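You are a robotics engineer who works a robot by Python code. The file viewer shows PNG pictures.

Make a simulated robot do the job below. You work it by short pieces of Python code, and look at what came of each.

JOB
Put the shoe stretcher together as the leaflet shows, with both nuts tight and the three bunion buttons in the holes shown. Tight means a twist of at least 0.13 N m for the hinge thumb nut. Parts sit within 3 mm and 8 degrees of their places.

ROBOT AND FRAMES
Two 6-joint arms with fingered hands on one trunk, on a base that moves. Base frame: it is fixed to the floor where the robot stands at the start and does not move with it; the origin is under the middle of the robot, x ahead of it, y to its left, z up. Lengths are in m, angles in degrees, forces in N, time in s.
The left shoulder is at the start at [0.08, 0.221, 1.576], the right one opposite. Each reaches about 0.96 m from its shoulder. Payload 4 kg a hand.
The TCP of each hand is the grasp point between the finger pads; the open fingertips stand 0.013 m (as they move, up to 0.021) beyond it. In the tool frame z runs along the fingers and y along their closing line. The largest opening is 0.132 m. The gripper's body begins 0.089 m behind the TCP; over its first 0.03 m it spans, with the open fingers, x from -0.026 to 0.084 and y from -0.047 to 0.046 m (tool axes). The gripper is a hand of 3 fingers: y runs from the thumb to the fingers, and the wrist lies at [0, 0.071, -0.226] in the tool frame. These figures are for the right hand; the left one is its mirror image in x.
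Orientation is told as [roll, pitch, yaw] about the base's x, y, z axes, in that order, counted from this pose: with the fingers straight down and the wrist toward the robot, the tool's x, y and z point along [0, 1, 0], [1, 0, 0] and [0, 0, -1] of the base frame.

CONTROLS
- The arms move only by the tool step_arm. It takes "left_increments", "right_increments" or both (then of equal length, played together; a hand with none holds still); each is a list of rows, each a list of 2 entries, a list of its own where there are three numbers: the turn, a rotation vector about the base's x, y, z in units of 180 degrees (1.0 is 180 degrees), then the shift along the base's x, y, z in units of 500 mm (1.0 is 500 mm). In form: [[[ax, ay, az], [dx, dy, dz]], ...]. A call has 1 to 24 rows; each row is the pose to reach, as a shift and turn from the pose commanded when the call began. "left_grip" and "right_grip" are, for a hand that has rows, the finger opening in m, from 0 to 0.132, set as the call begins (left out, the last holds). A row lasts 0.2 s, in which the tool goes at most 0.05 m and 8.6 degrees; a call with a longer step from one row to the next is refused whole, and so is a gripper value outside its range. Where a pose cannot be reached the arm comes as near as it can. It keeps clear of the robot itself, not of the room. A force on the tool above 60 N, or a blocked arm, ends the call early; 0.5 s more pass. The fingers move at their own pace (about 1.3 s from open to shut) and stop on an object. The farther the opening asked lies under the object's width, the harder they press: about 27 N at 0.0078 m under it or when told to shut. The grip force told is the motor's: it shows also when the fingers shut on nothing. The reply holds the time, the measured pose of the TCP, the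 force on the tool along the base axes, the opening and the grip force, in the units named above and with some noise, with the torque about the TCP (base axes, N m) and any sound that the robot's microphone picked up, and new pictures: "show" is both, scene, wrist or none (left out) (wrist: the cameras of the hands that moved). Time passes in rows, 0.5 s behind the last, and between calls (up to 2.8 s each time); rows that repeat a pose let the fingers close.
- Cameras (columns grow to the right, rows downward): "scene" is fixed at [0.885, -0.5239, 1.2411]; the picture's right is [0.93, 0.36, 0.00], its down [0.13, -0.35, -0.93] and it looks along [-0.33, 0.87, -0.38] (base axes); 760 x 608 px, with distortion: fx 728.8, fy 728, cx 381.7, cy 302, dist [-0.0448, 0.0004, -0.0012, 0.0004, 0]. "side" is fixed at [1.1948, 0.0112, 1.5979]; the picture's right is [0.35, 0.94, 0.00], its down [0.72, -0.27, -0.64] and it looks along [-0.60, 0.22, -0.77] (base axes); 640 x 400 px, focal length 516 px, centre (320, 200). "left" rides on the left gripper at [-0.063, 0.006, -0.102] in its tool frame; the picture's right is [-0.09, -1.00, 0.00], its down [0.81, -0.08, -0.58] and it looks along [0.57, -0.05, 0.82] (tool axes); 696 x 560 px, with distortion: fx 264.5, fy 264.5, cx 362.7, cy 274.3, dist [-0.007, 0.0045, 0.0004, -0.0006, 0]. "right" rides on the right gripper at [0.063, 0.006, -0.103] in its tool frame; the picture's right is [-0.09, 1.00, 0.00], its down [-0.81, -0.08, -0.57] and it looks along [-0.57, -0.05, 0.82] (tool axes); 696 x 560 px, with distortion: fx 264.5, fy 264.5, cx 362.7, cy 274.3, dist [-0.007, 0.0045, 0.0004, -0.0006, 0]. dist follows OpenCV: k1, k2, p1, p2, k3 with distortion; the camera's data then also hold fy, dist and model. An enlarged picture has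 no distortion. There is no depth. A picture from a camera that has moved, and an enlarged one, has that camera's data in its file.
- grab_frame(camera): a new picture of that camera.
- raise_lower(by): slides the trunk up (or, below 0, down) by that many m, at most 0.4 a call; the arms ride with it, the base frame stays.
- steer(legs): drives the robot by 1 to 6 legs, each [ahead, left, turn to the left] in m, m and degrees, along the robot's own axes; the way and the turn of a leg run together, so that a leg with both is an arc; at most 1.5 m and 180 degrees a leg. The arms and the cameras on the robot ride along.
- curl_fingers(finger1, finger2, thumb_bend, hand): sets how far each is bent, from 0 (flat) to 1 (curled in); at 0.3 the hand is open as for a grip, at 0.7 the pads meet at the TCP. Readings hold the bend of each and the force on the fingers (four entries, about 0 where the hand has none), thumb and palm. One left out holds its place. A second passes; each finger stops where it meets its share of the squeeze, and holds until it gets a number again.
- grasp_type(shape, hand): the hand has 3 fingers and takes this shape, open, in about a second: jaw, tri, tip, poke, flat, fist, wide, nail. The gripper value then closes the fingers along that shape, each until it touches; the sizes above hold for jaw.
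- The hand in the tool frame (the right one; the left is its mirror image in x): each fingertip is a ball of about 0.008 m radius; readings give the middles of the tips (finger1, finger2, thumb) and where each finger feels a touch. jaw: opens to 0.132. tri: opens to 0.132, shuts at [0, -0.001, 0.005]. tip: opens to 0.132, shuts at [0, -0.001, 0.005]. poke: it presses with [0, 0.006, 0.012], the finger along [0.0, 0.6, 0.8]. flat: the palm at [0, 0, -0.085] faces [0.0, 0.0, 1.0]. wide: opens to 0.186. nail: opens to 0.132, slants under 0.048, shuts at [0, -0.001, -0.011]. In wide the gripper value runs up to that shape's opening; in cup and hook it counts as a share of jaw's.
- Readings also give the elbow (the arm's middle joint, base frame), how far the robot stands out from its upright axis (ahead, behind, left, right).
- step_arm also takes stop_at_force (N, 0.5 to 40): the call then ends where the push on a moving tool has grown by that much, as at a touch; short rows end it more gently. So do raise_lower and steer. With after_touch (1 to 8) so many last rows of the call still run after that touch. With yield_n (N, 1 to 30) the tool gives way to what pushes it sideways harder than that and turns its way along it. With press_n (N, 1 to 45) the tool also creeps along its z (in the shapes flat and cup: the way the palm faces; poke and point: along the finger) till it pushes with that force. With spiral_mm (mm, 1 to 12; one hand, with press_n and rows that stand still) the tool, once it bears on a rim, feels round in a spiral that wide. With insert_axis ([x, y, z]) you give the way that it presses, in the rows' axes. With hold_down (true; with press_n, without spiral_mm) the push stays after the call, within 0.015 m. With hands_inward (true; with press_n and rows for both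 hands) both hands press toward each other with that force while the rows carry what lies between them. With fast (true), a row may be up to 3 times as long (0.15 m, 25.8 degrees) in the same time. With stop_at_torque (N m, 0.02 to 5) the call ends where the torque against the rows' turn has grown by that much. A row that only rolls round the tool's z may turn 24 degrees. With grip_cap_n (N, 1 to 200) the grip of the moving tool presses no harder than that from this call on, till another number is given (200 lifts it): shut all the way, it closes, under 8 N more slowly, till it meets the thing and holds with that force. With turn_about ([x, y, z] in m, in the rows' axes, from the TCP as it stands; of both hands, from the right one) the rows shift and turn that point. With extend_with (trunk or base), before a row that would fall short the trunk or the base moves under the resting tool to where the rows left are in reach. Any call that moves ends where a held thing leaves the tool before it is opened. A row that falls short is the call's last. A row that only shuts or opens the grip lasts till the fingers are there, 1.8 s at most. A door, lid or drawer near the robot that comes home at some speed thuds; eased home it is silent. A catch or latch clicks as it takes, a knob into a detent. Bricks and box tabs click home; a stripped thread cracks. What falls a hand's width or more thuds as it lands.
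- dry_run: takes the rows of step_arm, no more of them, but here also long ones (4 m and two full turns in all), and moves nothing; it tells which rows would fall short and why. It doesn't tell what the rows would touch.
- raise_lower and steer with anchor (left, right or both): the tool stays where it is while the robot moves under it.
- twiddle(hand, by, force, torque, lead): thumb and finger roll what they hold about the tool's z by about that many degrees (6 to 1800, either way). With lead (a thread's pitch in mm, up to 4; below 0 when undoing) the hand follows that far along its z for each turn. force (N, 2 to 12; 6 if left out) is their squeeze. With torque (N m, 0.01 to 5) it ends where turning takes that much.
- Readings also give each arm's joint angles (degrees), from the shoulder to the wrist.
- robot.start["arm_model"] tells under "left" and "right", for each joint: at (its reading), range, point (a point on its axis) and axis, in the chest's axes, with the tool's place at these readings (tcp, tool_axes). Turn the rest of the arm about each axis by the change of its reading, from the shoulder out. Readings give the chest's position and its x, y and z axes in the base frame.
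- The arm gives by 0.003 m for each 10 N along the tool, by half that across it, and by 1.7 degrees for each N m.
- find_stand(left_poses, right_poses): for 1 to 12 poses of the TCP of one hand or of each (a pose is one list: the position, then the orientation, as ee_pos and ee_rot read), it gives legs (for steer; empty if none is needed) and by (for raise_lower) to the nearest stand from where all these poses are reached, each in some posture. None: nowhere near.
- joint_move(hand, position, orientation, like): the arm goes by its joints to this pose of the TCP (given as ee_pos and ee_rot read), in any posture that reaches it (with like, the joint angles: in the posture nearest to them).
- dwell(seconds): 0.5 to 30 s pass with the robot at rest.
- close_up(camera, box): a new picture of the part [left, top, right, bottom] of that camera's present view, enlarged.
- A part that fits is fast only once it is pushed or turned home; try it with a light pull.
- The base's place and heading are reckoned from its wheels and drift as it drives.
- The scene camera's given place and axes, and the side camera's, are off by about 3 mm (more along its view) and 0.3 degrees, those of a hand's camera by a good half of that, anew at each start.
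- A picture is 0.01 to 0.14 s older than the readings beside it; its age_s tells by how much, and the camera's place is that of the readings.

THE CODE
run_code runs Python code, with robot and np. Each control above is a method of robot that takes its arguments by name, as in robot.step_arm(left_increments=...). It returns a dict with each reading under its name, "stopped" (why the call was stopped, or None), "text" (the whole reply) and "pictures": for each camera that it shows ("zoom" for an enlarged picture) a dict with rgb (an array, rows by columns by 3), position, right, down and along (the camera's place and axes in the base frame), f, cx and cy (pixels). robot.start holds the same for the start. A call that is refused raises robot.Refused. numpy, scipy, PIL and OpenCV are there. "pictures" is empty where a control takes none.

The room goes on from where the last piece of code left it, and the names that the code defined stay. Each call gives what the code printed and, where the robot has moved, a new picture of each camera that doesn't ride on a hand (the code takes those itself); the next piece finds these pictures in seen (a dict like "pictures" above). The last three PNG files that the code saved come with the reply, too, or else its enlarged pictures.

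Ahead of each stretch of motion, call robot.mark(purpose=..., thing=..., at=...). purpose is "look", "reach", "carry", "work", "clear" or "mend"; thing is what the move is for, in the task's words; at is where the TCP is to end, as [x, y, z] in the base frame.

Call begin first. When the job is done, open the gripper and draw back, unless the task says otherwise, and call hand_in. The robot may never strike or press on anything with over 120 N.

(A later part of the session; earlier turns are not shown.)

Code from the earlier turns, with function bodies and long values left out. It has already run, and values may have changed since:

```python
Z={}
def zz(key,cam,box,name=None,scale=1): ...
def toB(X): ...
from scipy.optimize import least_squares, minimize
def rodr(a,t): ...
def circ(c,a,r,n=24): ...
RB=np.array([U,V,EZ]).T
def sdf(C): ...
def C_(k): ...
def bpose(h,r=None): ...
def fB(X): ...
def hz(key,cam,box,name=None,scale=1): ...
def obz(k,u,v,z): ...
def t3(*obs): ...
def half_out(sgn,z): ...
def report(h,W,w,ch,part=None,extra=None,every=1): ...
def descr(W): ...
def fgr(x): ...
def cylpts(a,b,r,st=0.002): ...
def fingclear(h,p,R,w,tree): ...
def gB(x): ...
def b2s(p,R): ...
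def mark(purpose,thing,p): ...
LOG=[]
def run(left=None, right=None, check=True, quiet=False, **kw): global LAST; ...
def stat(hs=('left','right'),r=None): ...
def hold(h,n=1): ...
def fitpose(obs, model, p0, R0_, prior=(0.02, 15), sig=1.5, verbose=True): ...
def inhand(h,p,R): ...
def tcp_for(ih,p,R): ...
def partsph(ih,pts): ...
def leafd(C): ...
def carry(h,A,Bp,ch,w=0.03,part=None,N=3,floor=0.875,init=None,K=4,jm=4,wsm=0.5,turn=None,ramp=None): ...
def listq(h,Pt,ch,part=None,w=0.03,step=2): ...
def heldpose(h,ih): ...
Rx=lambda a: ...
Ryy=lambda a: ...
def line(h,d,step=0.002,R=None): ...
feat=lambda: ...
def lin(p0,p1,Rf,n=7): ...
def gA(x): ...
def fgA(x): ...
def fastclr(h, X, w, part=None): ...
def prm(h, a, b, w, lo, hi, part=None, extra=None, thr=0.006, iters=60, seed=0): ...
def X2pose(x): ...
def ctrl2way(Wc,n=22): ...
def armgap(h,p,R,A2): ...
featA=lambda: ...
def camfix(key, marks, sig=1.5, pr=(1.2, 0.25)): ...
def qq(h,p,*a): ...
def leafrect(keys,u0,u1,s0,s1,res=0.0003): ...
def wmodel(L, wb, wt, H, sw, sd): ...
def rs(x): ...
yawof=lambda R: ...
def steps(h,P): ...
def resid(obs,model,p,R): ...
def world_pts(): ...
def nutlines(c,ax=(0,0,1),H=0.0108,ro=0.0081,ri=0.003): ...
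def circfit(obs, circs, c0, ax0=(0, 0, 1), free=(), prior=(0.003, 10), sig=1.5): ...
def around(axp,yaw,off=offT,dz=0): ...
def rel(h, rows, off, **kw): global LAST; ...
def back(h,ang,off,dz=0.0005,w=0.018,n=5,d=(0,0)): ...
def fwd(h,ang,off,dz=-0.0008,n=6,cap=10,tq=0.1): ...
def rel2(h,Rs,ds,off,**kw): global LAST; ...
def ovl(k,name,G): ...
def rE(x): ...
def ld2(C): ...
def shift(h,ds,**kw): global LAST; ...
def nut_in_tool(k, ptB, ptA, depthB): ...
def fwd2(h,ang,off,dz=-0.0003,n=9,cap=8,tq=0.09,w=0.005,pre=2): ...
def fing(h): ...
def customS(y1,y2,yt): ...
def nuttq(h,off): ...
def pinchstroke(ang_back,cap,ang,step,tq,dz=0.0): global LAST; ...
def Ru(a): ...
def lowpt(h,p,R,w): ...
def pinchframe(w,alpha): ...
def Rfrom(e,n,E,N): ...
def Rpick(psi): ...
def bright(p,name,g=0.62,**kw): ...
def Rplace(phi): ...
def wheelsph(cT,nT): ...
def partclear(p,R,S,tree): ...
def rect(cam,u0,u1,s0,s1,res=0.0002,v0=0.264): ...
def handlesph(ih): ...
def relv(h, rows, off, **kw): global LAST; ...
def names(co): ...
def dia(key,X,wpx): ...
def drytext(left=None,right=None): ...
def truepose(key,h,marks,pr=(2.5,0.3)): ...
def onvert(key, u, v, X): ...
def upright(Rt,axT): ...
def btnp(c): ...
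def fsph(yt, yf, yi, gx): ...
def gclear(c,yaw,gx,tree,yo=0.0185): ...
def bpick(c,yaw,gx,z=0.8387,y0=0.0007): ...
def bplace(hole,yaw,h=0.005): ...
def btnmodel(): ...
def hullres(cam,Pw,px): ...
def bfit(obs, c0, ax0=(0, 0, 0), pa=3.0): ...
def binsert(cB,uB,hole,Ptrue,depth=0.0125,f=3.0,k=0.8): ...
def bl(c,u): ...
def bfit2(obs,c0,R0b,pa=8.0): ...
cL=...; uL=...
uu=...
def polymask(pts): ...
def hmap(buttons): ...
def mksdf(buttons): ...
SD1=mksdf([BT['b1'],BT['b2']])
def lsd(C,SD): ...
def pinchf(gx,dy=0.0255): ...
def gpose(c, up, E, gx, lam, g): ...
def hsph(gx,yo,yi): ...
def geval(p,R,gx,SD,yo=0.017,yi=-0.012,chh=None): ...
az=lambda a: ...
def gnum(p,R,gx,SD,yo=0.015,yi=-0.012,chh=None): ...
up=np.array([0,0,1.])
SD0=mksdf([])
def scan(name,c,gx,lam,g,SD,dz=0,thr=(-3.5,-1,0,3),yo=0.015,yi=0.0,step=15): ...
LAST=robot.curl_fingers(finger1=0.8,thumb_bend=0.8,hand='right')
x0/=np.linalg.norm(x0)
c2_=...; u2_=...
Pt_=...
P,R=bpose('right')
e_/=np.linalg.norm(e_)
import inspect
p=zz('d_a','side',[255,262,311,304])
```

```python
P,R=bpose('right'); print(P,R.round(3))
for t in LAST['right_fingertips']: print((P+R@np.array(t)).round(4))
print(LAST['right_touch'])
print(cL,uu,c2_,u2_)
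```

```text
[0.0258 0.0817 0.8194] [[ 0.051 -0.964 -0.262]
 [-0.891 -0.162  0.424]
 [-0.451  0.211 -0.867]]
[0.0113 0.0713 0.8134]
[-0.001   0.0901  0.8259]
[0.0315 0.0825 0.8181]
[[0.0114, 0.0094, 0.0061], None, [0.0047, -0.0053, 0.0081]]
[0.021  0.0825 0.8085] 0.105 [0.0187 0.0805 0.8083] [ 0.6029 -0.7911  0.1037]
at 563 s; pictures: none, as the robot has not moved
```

```python
for r in LOG[-7:]:
    stat(['right'],r)
    P_,R_=bpose('right',r)
    print('    bend',r['right_bend'],'ff',r['right_finger forces'],'touch',r.get('right_touch'))
    print('    tips',[ (P_+R_@np.array(t)).round(4).tolist() for t in r['right_fingertips']], r['right_fingertips'])
```

```text
t 554.2 stopped: None
  right [0.0297 0.0725 0.8484] yaw -170.6 lean [ 0.288 -0.405] F [ 0.3 -0.1  0. ] M [-0.    0.03  0.  ] w 0.0209 g 0.1 q [-14. -12.  88. -23. -47. -89.]
    bend [0.69, 0.7, 0.48] ff [0.1, 0.1, 0.1, 0.1, 0.0, 0.0] touch None
    tips [[0.0163, 0.0543, 0.8569], [0.0147, 0.0758, 0.8677], [0.0515, 0.0714, 0.8537]] [[0.0122, 0.0177, -0.0109], [-0.0119, 0.0185, -0.0111], [-0.0005, -0.0194, -0.0113]]
t 555.6 stopped: None
  right [0.0295 0.0725 0.8484] yaw -170.6 lean [ 0.288 -0.406] F [ 0.1  0.3 -0.1] M [-0.01 -0.02 -0.01] w 0.0078 g 0.1 q [-14. -12.  88. -23. -47. -88.]
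    bend [0.73, 0.71, 0.62] ff [0.1, 0.1, 0.0, 0.0, 0.1, 0.1] touch None
    tips [[0.0218, 0.0578, 0.8518], [0.019, 0.0801, 0.8621], [0.0408, 0.0722, 0.8506]] [[0.0115, 0.0105, -0.0067], [-0.0132, 0.0122, -0.0058], [-0.0002, -0.0103, -0.0053]]
t 557.2 stopped: None
  right [0.0286 0.0739 0.8435] yaw -170.6 lean [ 0.288 -0.406] F [ 0.6  0.7 -0.1] M [-0.01 -0.01  0.02] w 0.0174 g 0.1 q [-15. -11.  86. -24. -46. -88.]
    bend [0.7, 0.63, 0.65] ff [0.0, 0.0, 0.0, 0.1, 0.1, 0.0] touch None
    tips [[0.0184, 0.0613, 0.8409], [0.008, 0.0823, 0.8525], [0.0459, 0.0781, 0.8354]] [[0.0121, 0.0111, 0.0001], [-0.0123, 0.0206, 0.0016], [0.0004, -0.0192, 0.0038]]
t 558.8 stopped: None
  right [0.0256 0.0805 0.8302] yaw -170.6 lean [ 0.288 -0.406] F [-0.1 -0.1  0.6] M [-0.04  0.03  0.01] w 0.0232 g 0.0 q [-16. -10.  82. -25. -45. -85.]
    bend [0.64, 0.59, 0.65] ff [0.0, 0.0, 0.2, 0.0, 0.0, 0.0] touch None
    tips [[0.007, 0.0685, 0.8244], [-0.0011, 0.0891, 0.8373], [0.0429, 0.0848, 0.8221]] [[0.0127, 0.0183, 0.0055], [-0.0118, 0.0259, 0.005], [0.0004, -0.0192, 0.0038]]
t 560.5 stopped: stopped in row 5 (right hand): the force on the tool changed by as much as was asked; the commanded pose now lies on the row's line, as far along as the tool got
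  right [0.0253 0.0804 0.819 ] yaw -170.4 lean [ 0.262 -0.424] F [-0.4 -0.9  0.3] M [-0.01  0.02  0.01] w 0.025 g 0.1 q [-17.  -9.  80. -29. -42. -81.]
  > stopped in row 5 (right hand): the force on the tool changed by as much as was asked; the commanded pose now lies on the row's line, as far along as the tool got
    bend [0.64, 0.59, 0.63] ff [0.0, 0.0, 0.0, 0.0, 0.1, 0.1] touch None
    tips [[0.0069, 0.0684, 0.8124], [-0.0016, 0.0888, 0.8255], [0.0437, 0.0852, 0.8116]] [[0.0127, 0.0183, 0.0055], [-0.0118, 0.0259, 0.005], [0.0, -0.0201, 0.0036]]
t 561.5 stopped: None
  right [0.0241 0.0819 0.8193] yaw -170.4 lean [ 0.262 -0.424] F [-0.1 -0.   0. ] M [-0.02  0.01 -0.02] w 0.0232 g 0.0 q [-17.  -9.  80. -29. -42. -81.]
    bend [0.64, 0.59, 0.64] ff [0.0, 0.0, 0.0, 0.0, 0.1, 0.0] touch None
    tips [[0.0057, 0.07, 0.8127], [-0.0028, 0.0903, 0.8258], [0.0414, 0.087, 0.812]] [[0.0127, 0.0183, 0.0055], [-0.0118, 0.0259, 0.005], [-0.0004, -0.019, 0.004]]
t 562.6 stopped: None
  right [0.0258 0.0817 0.8194] yaw -170.4 lean [ 0.262 -0.424] F [0.  0.8 1.6] M [-0.04 -0.01 -0.02] w 0.0078 g 6.1 q [-17.  -9.  80. -29. -42. -81.]
    bend [0.67, 0.59, 0.68] ff [5.5, 0.0, 0.0, 0.0, 6.5, 0.0] touch [[0.0114, 0.0094, 0.0061], None, [0.0047, -0.0053, 0.0081]]
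    tips [[0.0113, 0.0713, 0.8134], [-0.001, 0.0901, 0.8259], [0.0315, 0.0825, 0.8181]] [[0.0112, 0.0144, 0.0046], [-0.0118, 0.0259, 0.005], [0.0002, -0.0059, 0.0]]
at 563 s; pictures: none, as the robot has not moved
```

```python
mark('mend','bunion button',bpose('right')[0])
LAST=robot.curl_fingers(finger1=0.635,thumb_bend=0.66,hand='right'); LOG.append(LAST); stat(['right']); fing('right')
P,R=bpose('right')
for t in LAST['right_fingertips']: print((P+R@np.array(t)).round(4))
p=zz('s_b','scene',[435,415,515,479]); bright(p,'a.png')
p=zz('d_b','side',[255,262,311,304]); bright(p,'b.png')
hz('r_b','right',[300,200,420,340]); bright(Z['r_b'],'c.png')
```

```text
t 564.0 stopped: None
  right [0.0258 0.082  0.8191] yaw -170.4 lean [ 0.262 -0.424] F [-0.4 -0.6 -0.1] M [ 0.02 -0.01  0.  ] w 0.0215 g 0.0 q [-17.  -9.  80. -29. -42. -81.]
['right_shape: fingers', 'right_finger forces: [0.0, 0.1, 0.0, 0.0, 0.1, 0.0]', 'right_fingertips: [[0.0119, 0.0199, 0.005], [-0.0118, 0.0259, 0.005], [0.0, -0.0148, 0.0031]]']
[0.0059 0.0703 0.8136]
[-0.0011  0.0904  0.8256]
[0.0393 0.0857 0.8133]
at 564 s; pictures: scene, side, a.png, b.png, c.png
```

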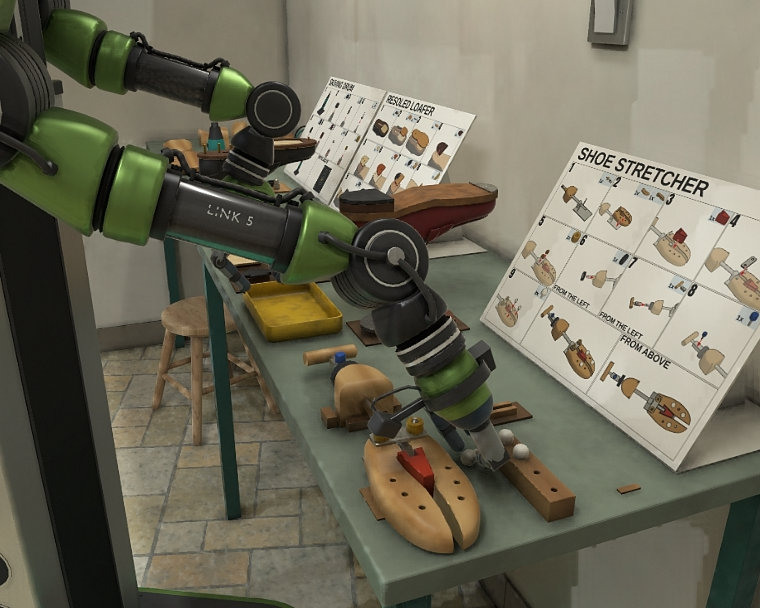

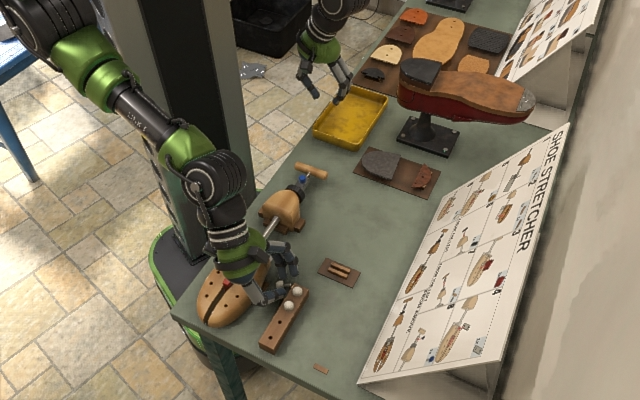

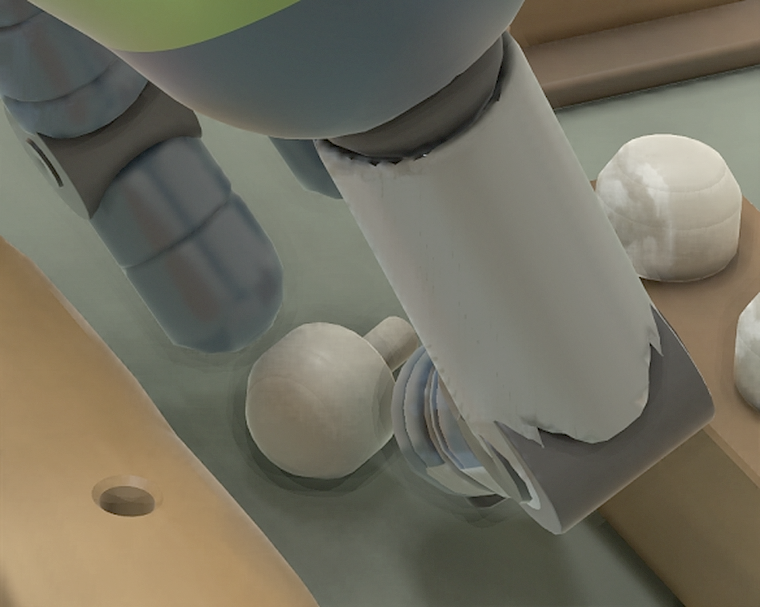

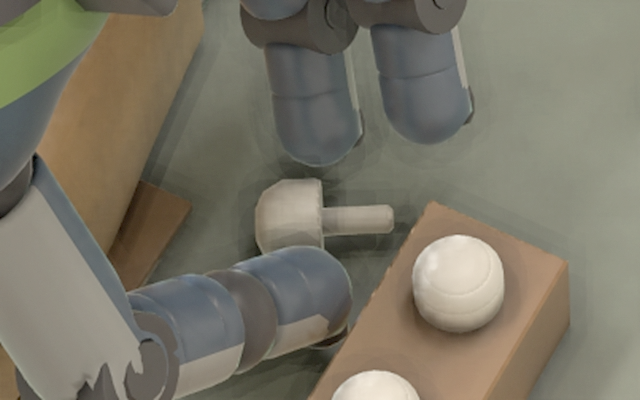

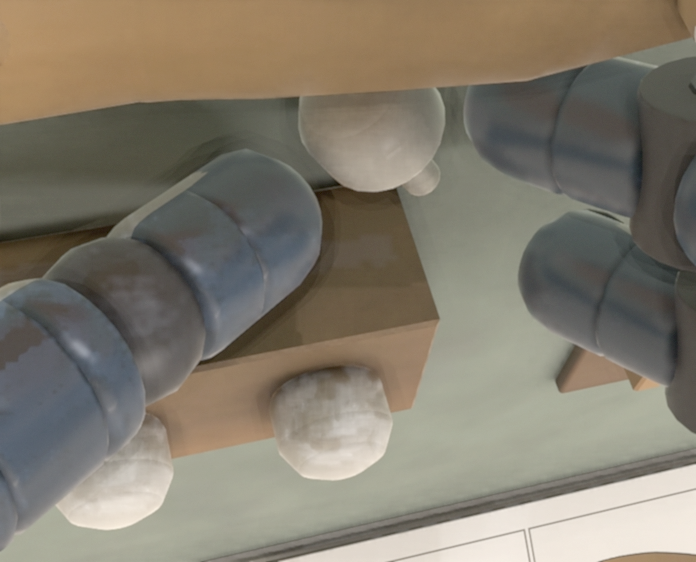

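```python
def ballfit(obs,c0,r):
    cams={k:C_(k) for k,_ in obs}
    def res(x):
        out=[]
        for k,px in obs:
            c=cams[k]; o=toB(c['position'])
            for u,v in px:
                d=obz(k,u,v,0.8)-o; d/=np.linalg.norm(d); w=c0+x*1e-3-o
                out.append((np.linalg.norm(w-d*(w@d))-r)*1e3)
        return np.r_[out,x/30]
    s=least_squares(res,np.zeros(3)); print('ball',(c0+s.x*1e-3).round(4),'d',s.x.round(1),'res',np.abs(s.fun[:-3]).max().round(2)); return c0+s.x*1e-3
cLy,uLy=bfit2([('s_b','head',[(247,400),(258,362),(290,332),(325,322),(360,338),(385,368),(394,440),(365,468),(330,479),(290,471),(257,440)]),
               ('s_b','stem',[(370,332),(390,317),(408,322),(413,350)]),
               ('d_b','head',[(255,215),(262,195),(275,183),(300,178),(321,180),(323,195),(324,240),(257,240)]),
               ('d_b','stem',[(340,208),(385,205),(394,218),(385,233),(340,234)])],np.array([0.0187,0.0805,0.8086]),Rfrom(np.array([0,0,1.]),np.array([1.,0,0]),az(-55),up))
f1c=ballfit([('s_b',[(283,275),(278,310),(255,340),(225,352),(195,346)]),('d_b',[(275,135),(290,158),(320,166),(345,156)])],np.array([0.0059,0.0703,0.8136]),0.008)
thc=ballfit([('s_b',[(392,405),(400,375),(396,440),(415,475)]),('d_b',[(305,246),(335,255),(352,285),(348,315)])],np.array([0.0393,0.0857,0.8133]),0.008)
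e_=np.cross(up,uLy); e_/=np.linalg.norm(e_)
for n,c in(('f1',f1c),('th',thc)): print(n,'axial %.1f side %.1f up %.1f'%(1e3*(c-cLy)@uLy,1e3*(c-cLy)@e_,1e3*(c-cLy)[2]))
for k,nm in(('s_b','a.png'),('d_b','b.png'),('r_b','c.png')):
    c=C_(k); bright(c,nm,lines=[circ(fB(x),fB(x)-c['position'],0.008) for x in(f1c,thc)]+[circ(fB(cLy+uLy*a),RB@uLy,r) for a,r in((0.0006,0.0082),(0.007,0.0082),(-0.0128,0.0025))])
```

```text
base [0.0187 0.0805 0.8082] up [ 0.518 -0.855 -0.005] tip [0.0121 0.0915 0.8083] sd [0.12 0.07 0.11 0.54 0.6 ] res 4.4
ball [0.0043 0.0714 0.8154] d [-1.6  1.1  1.8] res 0.32
ball [0.0345 0.0867 0.8126] d [-4.8  1.  -0.7] res 0.26
f1 axial 0.3 side -17.1 up 7.1
th axial 2.9 side 16.7 up 4.3
at 564 s; pictures: a.png, b.png, c.png
```

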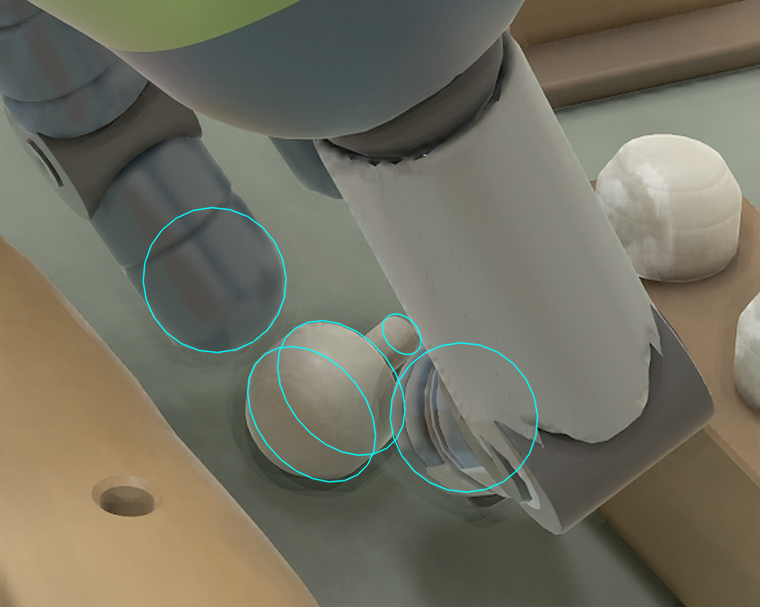

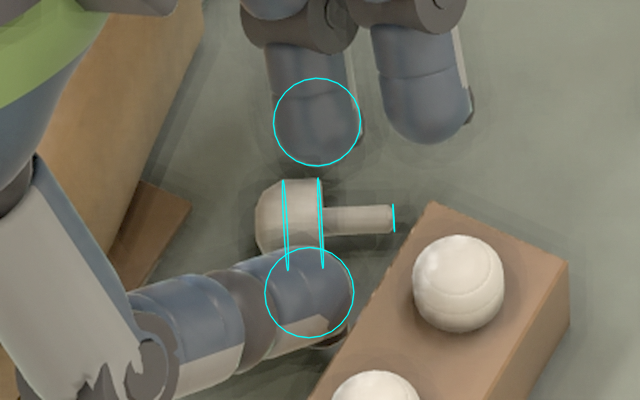

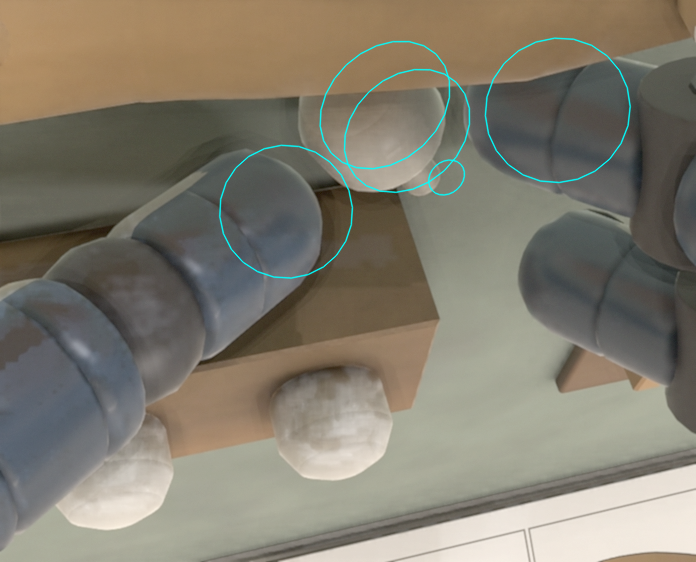

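```python
uh=uLy.copy(); uh[2]=0; uh/=np.linalg.norm(uh)
P,R=bpose('right'); off=np.array([0,-0.0148,0.0031]); Rn=rodr(uh,np.radians(6))@R; Pn=P+R@off-Rn@off+uh*0.0027+[-0.002,0,-0.001]
print(gnum(Pn,Rn,0.012,SD1 if False else SD0,0.018,0.026))
mark('mend','bunion button',Pn+[0.002,0,0])
r=relv('right',[(uh*3,uh*0.0014),(uh*6,uh*0.0027),(uh*6,uh*0.0027+[0,0,-0.0008]),(uh*6,uh*0.0027+[0,0,-0.0016]),(uh*6,uh*0.0027+[0,0,-0.0022])],off,stop_at_force=1.2)
fing('right')
p=zz('s_c','scene',[435,415,515,479]); bright(p,'a.png')
p=zz('d_c','side',[255,262,311,304]); bright(p,'b.png')
hz('r_c','right',[300,200,420,340]); bright(Z['r_c'],'c.png')
```

```text
([-2.2, -2.8, 12.7, 24.0], array([-20.3116, -10.0981,  78.3117, -40.9944, -40.2559, -69.4167]))
t 565.5 stopped: stopped in row 5 (right hand): the force on the tool changed by as much as was asked; the commanded pose now lies on the row's line, as far along as the tool got
  right [0.0249 0.0798 0.8189] yaw -170.1 lean [ 0.185 -0.469] F [-0.6 -0.8  2.4] M [-0.04  0.08  0.03] w 0.0215 g 1.5 q [-20. -11.  80. -41. -40. -70.]
  > stopped in row 5 (right hand): the force on the tool changed by as much as was asked; the commanded pose now lies on the row's line, as far along as the tool got
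['right_shape: fingers', 'right_finger forces: [2.4, 0.0, 0.0, 0.1, 0.1, 0.0]', 'right_fingertips: [[0.0118, 0.019, 0.0054], [-0.0118, 0.0259, 0.005], [0.0001, -0.0155, 0.0034]]', 'right_touch: [[0.016, 0.0185, 0.0152], -, -]']
at 565 s; pictures: scene, side, a.png, b.png, c.png
```

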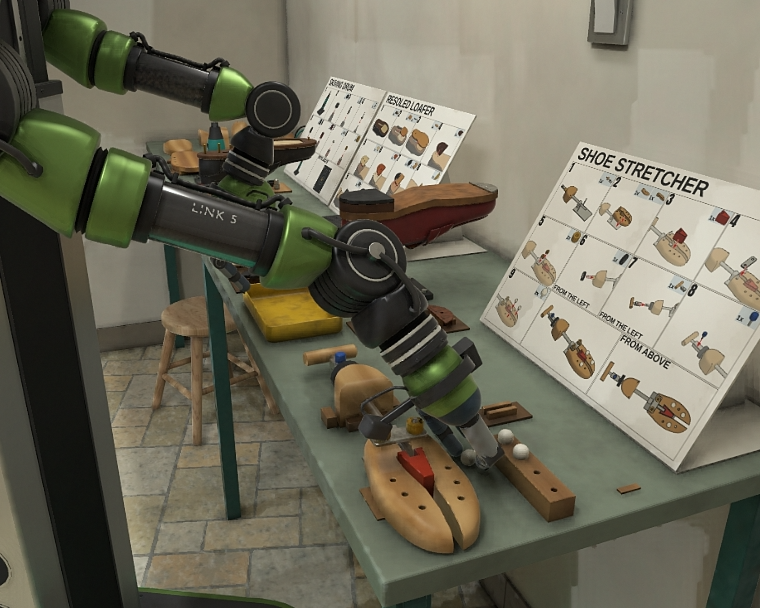

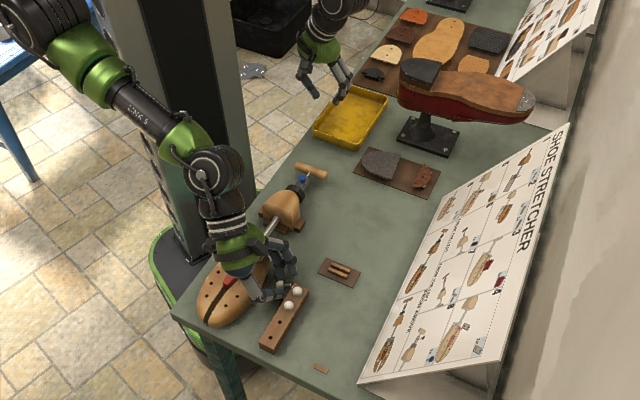

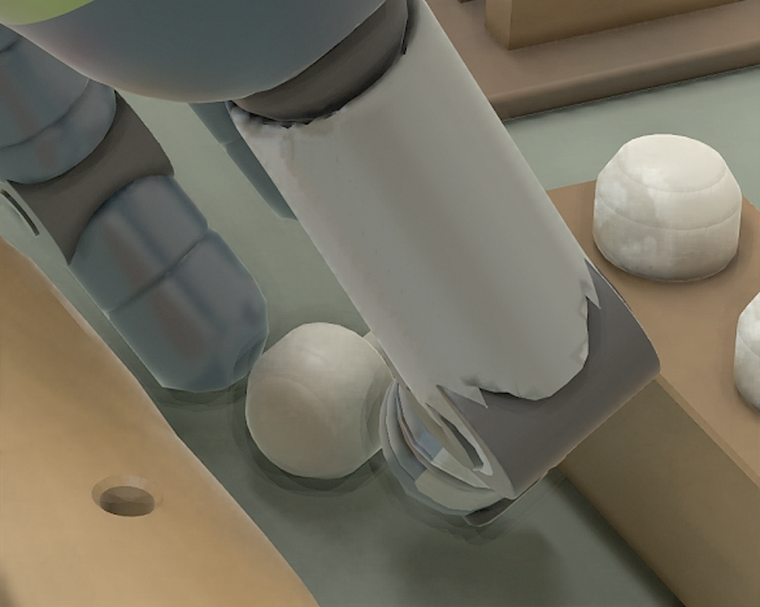

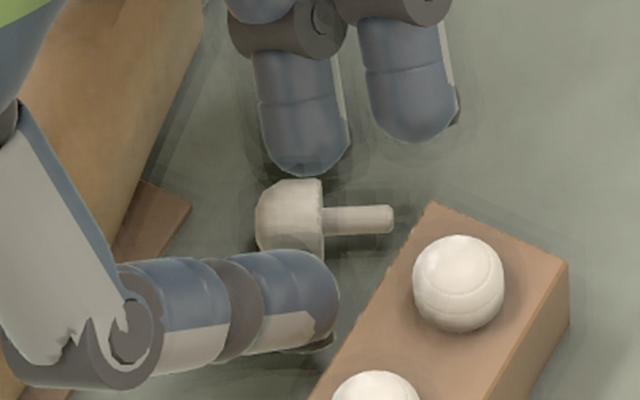

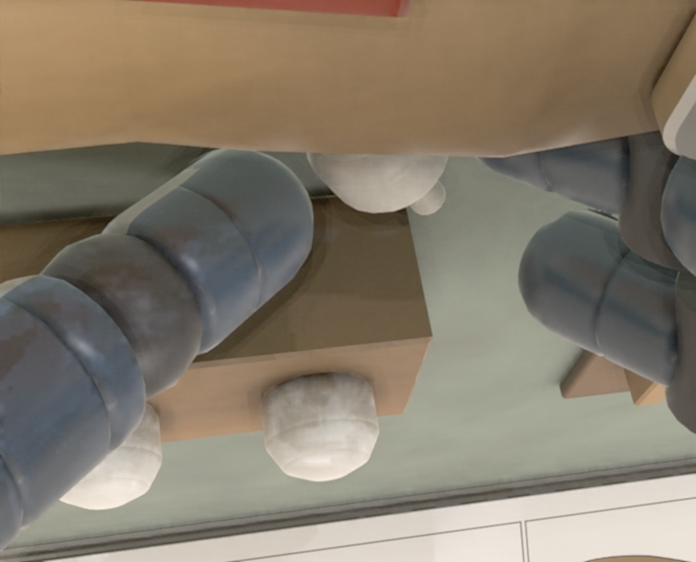

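```python
f1c=ballfit([('s_c',[(268,315),(264,350),(243,380),(212,393),(180,389)]),('d_c',[(262,145),(277,168),(305,177),(332,167)])],np.array([0.0059,0.0683,0.8116]),0.008)
thc=ballfit([('s_c',[(380,425),(387,390),(385,455),(405,487)]),('d_c',[(290,249),(320,257),(339,288),(335,318)])],np.array([0.0363,0.0837,0.8123]),0.008)
for n,c in(('f1',f1c),('th',thc)): print(n,'axial %.1f side %.1f up %.1f'%(1e3*(c-cLy)@uLy,1e3*(c-cLy)@e_,1e3*(c-cLy)[2]))
P,R=bpose('right'); print('y axis: axial %.2f side %.2f up %.2f'%(R[:,1]@uLy,R[:,1]@e_,R[2,1])); print('button axis in tool',(R.T@uLy).round(3))
```

```text
ball [0.0053 0.0691 0.8111] d [-0.6  0.8 -0.5] res 0.2
ball [0.0358 0.0847 0.8122] d [-0.5  1.  -0.1] res 0.26
f1 axial 2.8 side -17.4 up 2.8
th axial 5.3 side 16.7 up 4.0
y axis: axial -0.36 side -0.93 up 0.12
button axis in tool [ 0.791 -0.362 -0.493]
at 565 s; pictures: none, as the robot has not moved
```

```python
r=relv('right',[(-uh*1.5,[0,0,0.0002])],np.array([0.0118,0.019,0.0054]))
fing('right')
LAST=robot.curl_fingers(finger1=0.75,thumb_bend=0.668,hand='right'); LOG.append(LAST); stat(['right']); fing('right')
p=zz('s_d','scene',[435,415,515,479]); bright(p,'a.png')
p=zz('d_d','side',[255,262,311,304]); bright(p,'b.png')
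hz('r_d','right',[300,200,420,340]); bright(Z['r_d'],'c.png')
```

```text
t 566.3 stopped: None
  right [0.0251 0.0791 0.8187] yaw -170.2 lean [ 0.201 -0.46 ] F [-0.3 -0.4 -0.3] M [0.02 0.01 0.02] w 0.0231 g 0.5 q [-19. -11.  80. -38. -40. -73.]
['right_shape: fingers', 'right_finger forces: [0.0, 0.0, 0.1, 0.0, 0.2, 0.0]', 'right_fingertips: [[0.0123, 0.0206, 0.0045], [-0.0118, 0.0259, 0.005], [0.0001, -0.0153, 0.0036]]']
t 568.5 stopped: None
  right [0.0252 0.0793 0.8188] yaw -170.0 lean [ 0.201 -0.46 ] F [-0.1 -1.8  2.8] M [-0.04 -0.03  0.03] w 0.0136 g 4.5 q [-19. -11.  79. -38. -40. -72.]
['right_shape: fingers', 'right_finger forces: [3.7, 0.0, 0.0, 0.1, 6.6, 0.0]', 'right_fingertips: [[0.0127, 0.0085, 0.002], [-0.0118, 0.0259, 0.005], [-0.0001, -0.0165, 0.0037]]', 'right_touch: [[0.0099, 0.003, 0.0041], -, [0.0053, -0.0145, 0.0097]]']
at 568 s; pictures: scene, side, a.png, b.png, c.png
```

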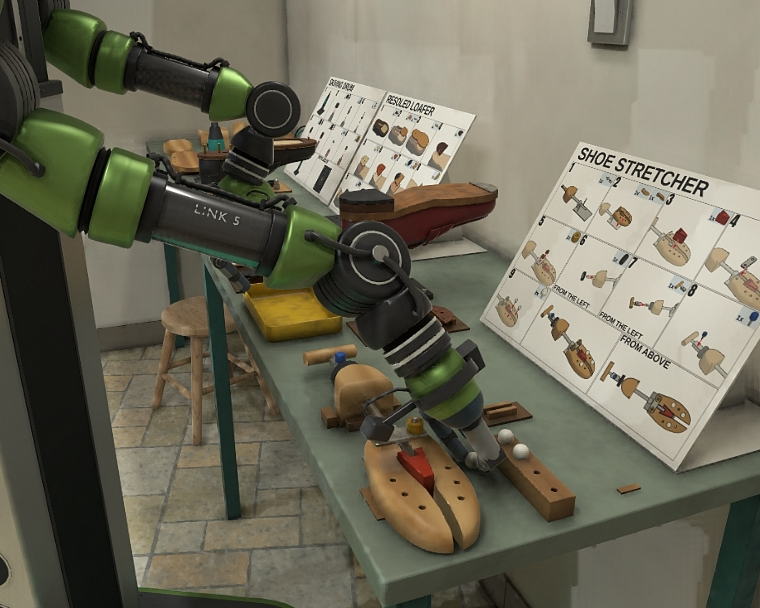

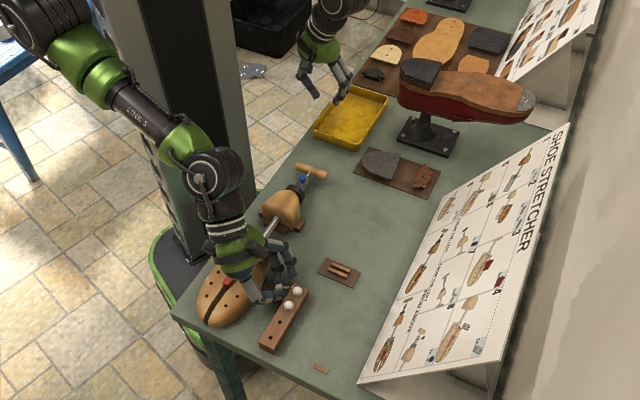

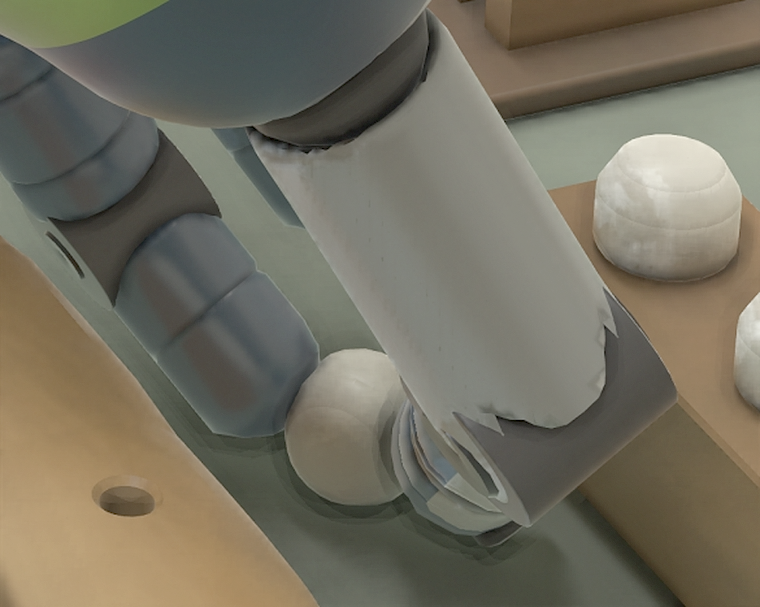

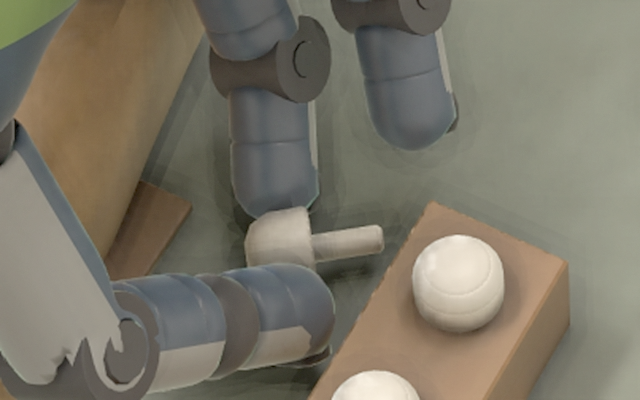

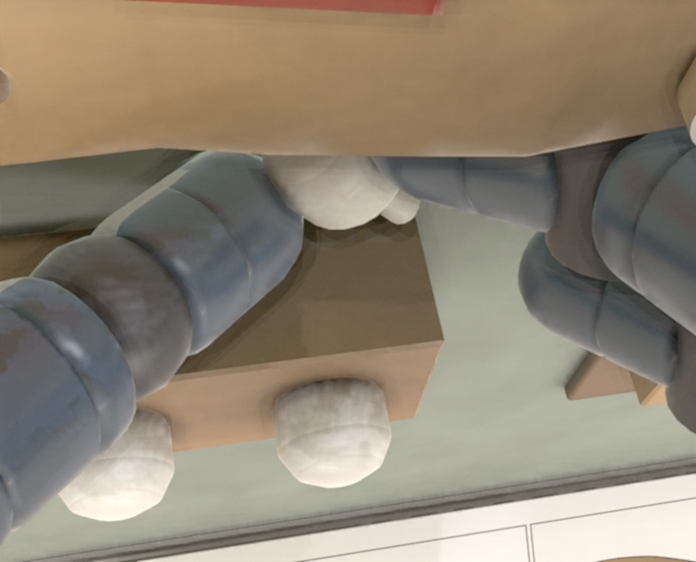

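```python
cL2,uL2=bfit2([('s_d','head',[(286,430),(294,395),(322,360),(355,349),(383,353),(400,495),(365,506),(325,497),(297,468)]),
               ('d_d','head',[(245,245),(252,224),(270,211),(304,207),(311,220),(316,260)]),
               ('d_d','stem',[(330,232),(377,225),(384,238),(378,251),(330,258)])],cLy+[0.004,0.001,0],Rfrom(np.array([0,0,1.]),np.array([1.,0,0]),az(-52),up))
e_=np.cross(up,uL2); e_/=np.linalg.norm(e_)
f1c=ballfit([('s_d',[(318,355),(310,335),(272,433),(245,437),(215,431)]),('d_d',[(232,185),(243,210),(258,218),(313,203)])],np.array([0.0133,0.0701,0.8116]),0.008)
thc=ballfit([('s_d',[(393,445),(402,408),(397,475),(418,510)]),('d_d',[(290,264),(320,275),(335,305),(330,338)])],np.array([0.0373,0.0837,0.8123]),0.008)
for n,c in(('f1',f1c),('th',thc)): print(n,'axial %.1f side %.1f up %.1f'%(1e3*(c-cL2)@uL2,1e3*(c-cL2)@e_,1e3*(c-cL2)[2]))
P,R=bpose('right'); print('button axis in tool',(R.T@uL2).round(3))
for k,nm in(('s_d','a.png'),('d_d','b.png')):
    c=C_(k); bright(c,nm,lines=[circ(fB(x),fB(x)-c['position'],0.008) for x in(f1c,thc)]+[circ(fB(cL2+uL2*a),RB@uL2,r) for a,r in((0.0006,0.0082),(0.007,0.0082),(-0.0128,0.0025))])
```

```text
base [0.0246 0.0819 0.8086] up [ 0.621 -0.784 -0.005] tip [0.0166 0.0919 0.8086] sd [0.14 0.13 0.16 1.06 1.69] res 2.5
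ball [0.0164 0.0694 0.8121] d [ 3.1 -0.7  0.5] res 0.3
ball [0.0381 0.0851 0.8106] d [ 0.8  1.4 -1.7] res 0.46
f1 axial 4.7 side -14.1 up 3.5
th axial 5.9 side 12.6 up 2.0
button axis in tool [ 0.739 -0.472 -0.481]
at 568 s; pictures: a.png, b.png
```

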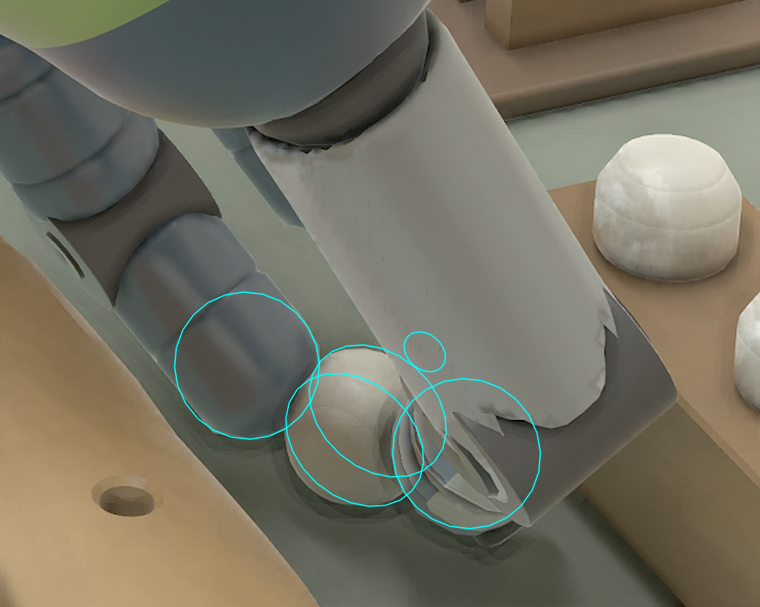

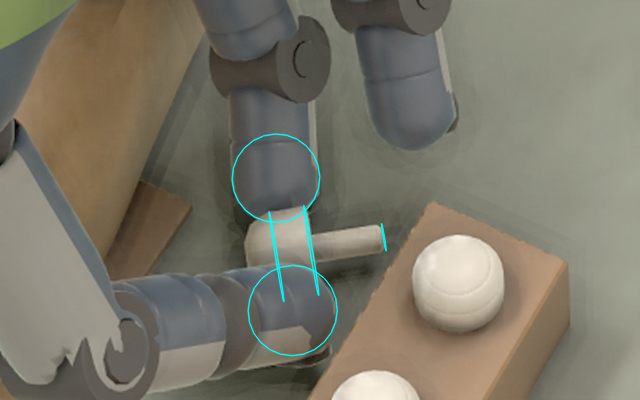

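```python
P,R=bpose('right'); mark('carry','bunion button',P+[0,0,0.007])
r=shift('right',[[0,0,0.001],[0,0,0.0025],[0,0,0.0048],[0,0,0.007]]); fing('right')
p=zz('s_e','scene',[435,410,515,474]); bright(p,'a.png')
p=zz('d_e','side',[255,262,311,304]); bright(p,'b.png')
hz('r_e','right',[300,190,420,290]); bright(Z['r_e'],'c.png')
```

```text
t 569.7 stopped: None
  right [0.0254 0.0796 0.8223] yaw -170.1 lean [ 0.203 -0.461] F [0.6 0.2 0.5] M [ 0.    0.   -0.01] w 0.0129 g 4.5 q [-19. -11.  81. -37. -41. -73.]
['right_shape: fingers', 'right_finger forces: [4.2, 0.0, 0.1, 0.1, 4.1, 0.0]', 'right_fingertips: [[0.012, 0.0107, 0.0014], [-0.0118, 0.0259, 0.005], [0.0004, -0.0162, 0.003]]', 'right_touch: [[0.0101, 0.0044, 0.005], -, [0.0036, -0.0107, 0.0049]]']
at 570 s; pictures: scene, side, a.png, b.png, c.png
```

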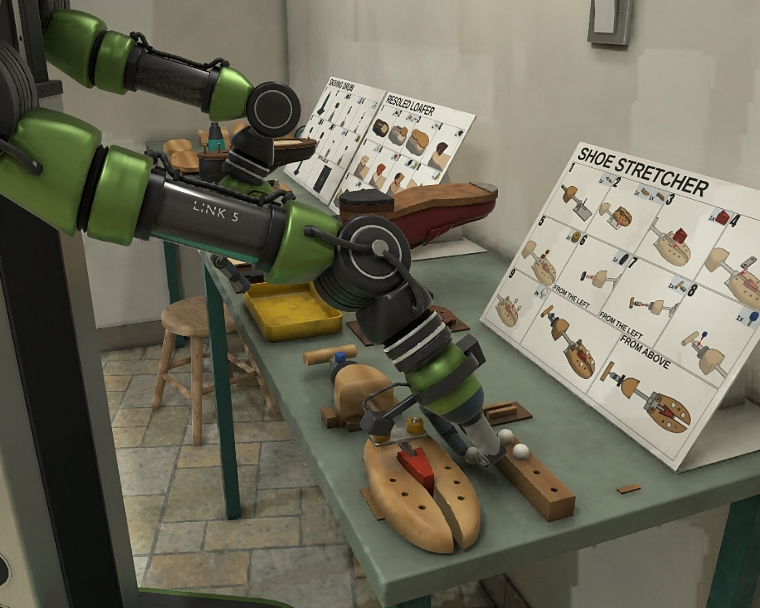

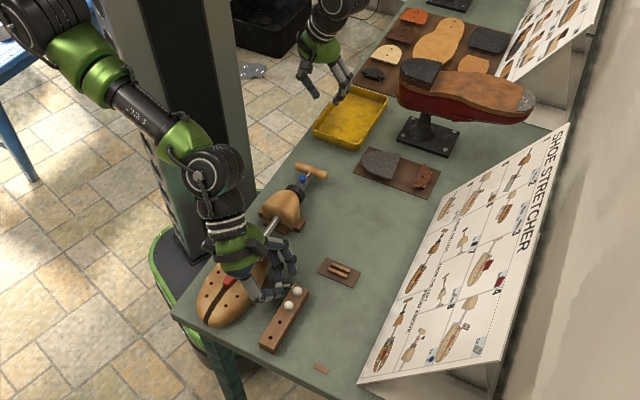

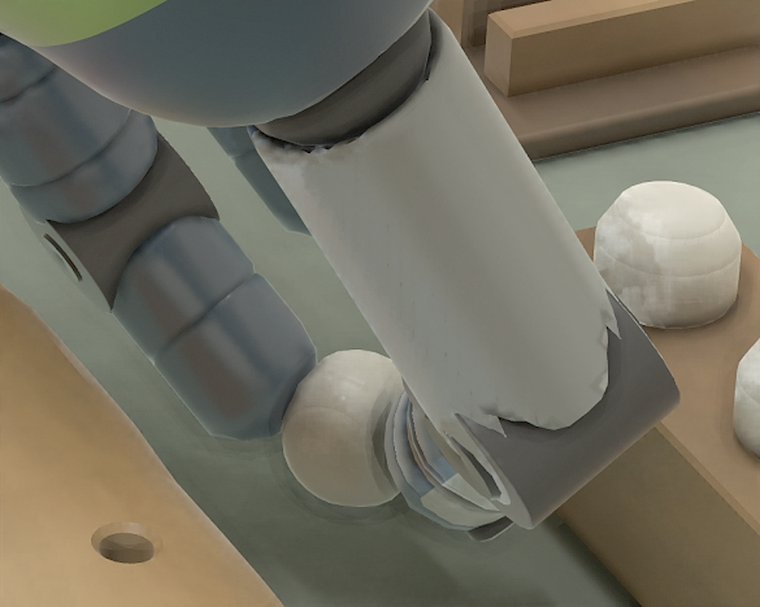

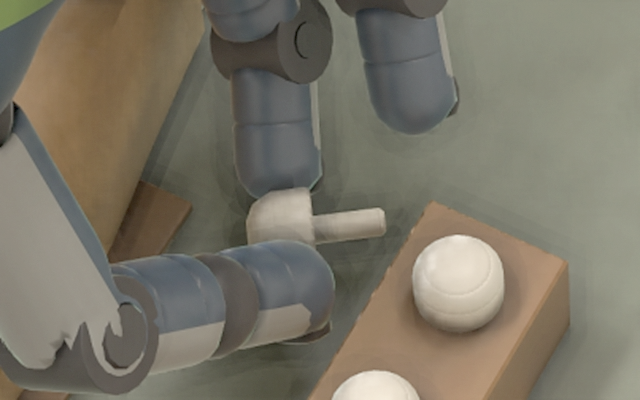

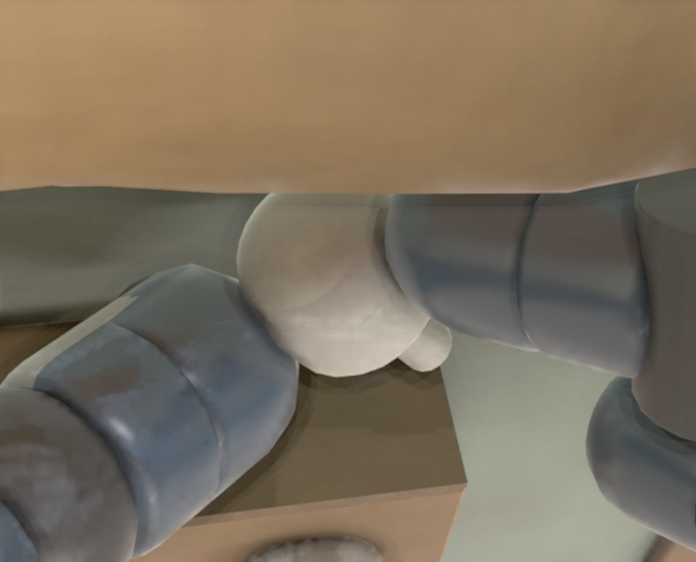

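```python
cL3,uL3=bfit2([('s_e','head',[(283,435),(292,395),(320,361),(355,350),(383,356),(395,495),(360,506),(322,498),(294,470)]),
               ('d_e','head',[(246,228),(252,206),(272,191),(303,187),(311,200),(315,243)]),
               ('d_e','stem',[(330,214),(379,208),(386,221),(380,235),(330,241)])],cL2+[0,0,0.005],Rfrom(np.array([0,0,1.]),np.array([1.,0,0]),az(-52),up))
P,R=bpose('right'); aT=R.T@uL3; print('axis in tool',aT.round(3))
f1c=ballfit([('s_e',[(316,360),(308,338),(270,436),(243,440),(212,433)]),('d_e',[(234,162),(245,188),(260,197),(317,183)])],np.array([0.0163,0.0701,0.8166]),0.008)
thc=ballfit([('s_e',[(387,445),(396,408),(392,475),(413,508)]),('d_e',[(290,240),(320,251),(336,283),(331,315)])],np.array([0.0373,0.0837,0.8163]),0.008)
e_=np.cross(up,uL3); e_/=np.linalg.norm(e_)
for n,c in(('f1',f1c),('th',thc)): print(n,'axial %.1f side %.1f up %.1f'%(1e3*(c-cL3)@uL3,1e3*(c-cL3)@e_,1e3*(c-cL3)@np.cross(uL3,e_)))
Ptrue=(f1c+thc)/2-R@np.array([0.006,-0.0028,0.0025]); print('true',Ptrue.round(4),'read',P.round(4))
bT=R.T@(cL3-Ptrue); print('base in tool',bT.round(4),'tip',(bT-0.0128*aT).round(4))
```

```text
base [0.0237 0.0819 0.814 ] up [ 0.582 -0.813 -0.011] tip [0.0162 0.0923 0.8142] sd [0.16 0.17 0.29 2.06 3.42] res 3.2
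axis in tool [ 0.761 -0.432 -0.484]
ball [0.0149 0.0696 0.8169] d [-1.4 -0.5  0.3] res 0.33
ball [0.0366 0.0848 0.8162] d [-0.7  1.1 -0.1] res 0.43
f1 axial 4.8 side -14.3 up 3.0
th axial 5.1 side 12.2 up 2.3
true [0.023  0.0808 0.822 ] read [0.0254 0.0796 0.8223]
base in tool [ 0.003  -0.0019  0.0073] tip [-0.0067  0.0036  0.0135]
at 570 s; pictures: none, as the robot has not moved
```

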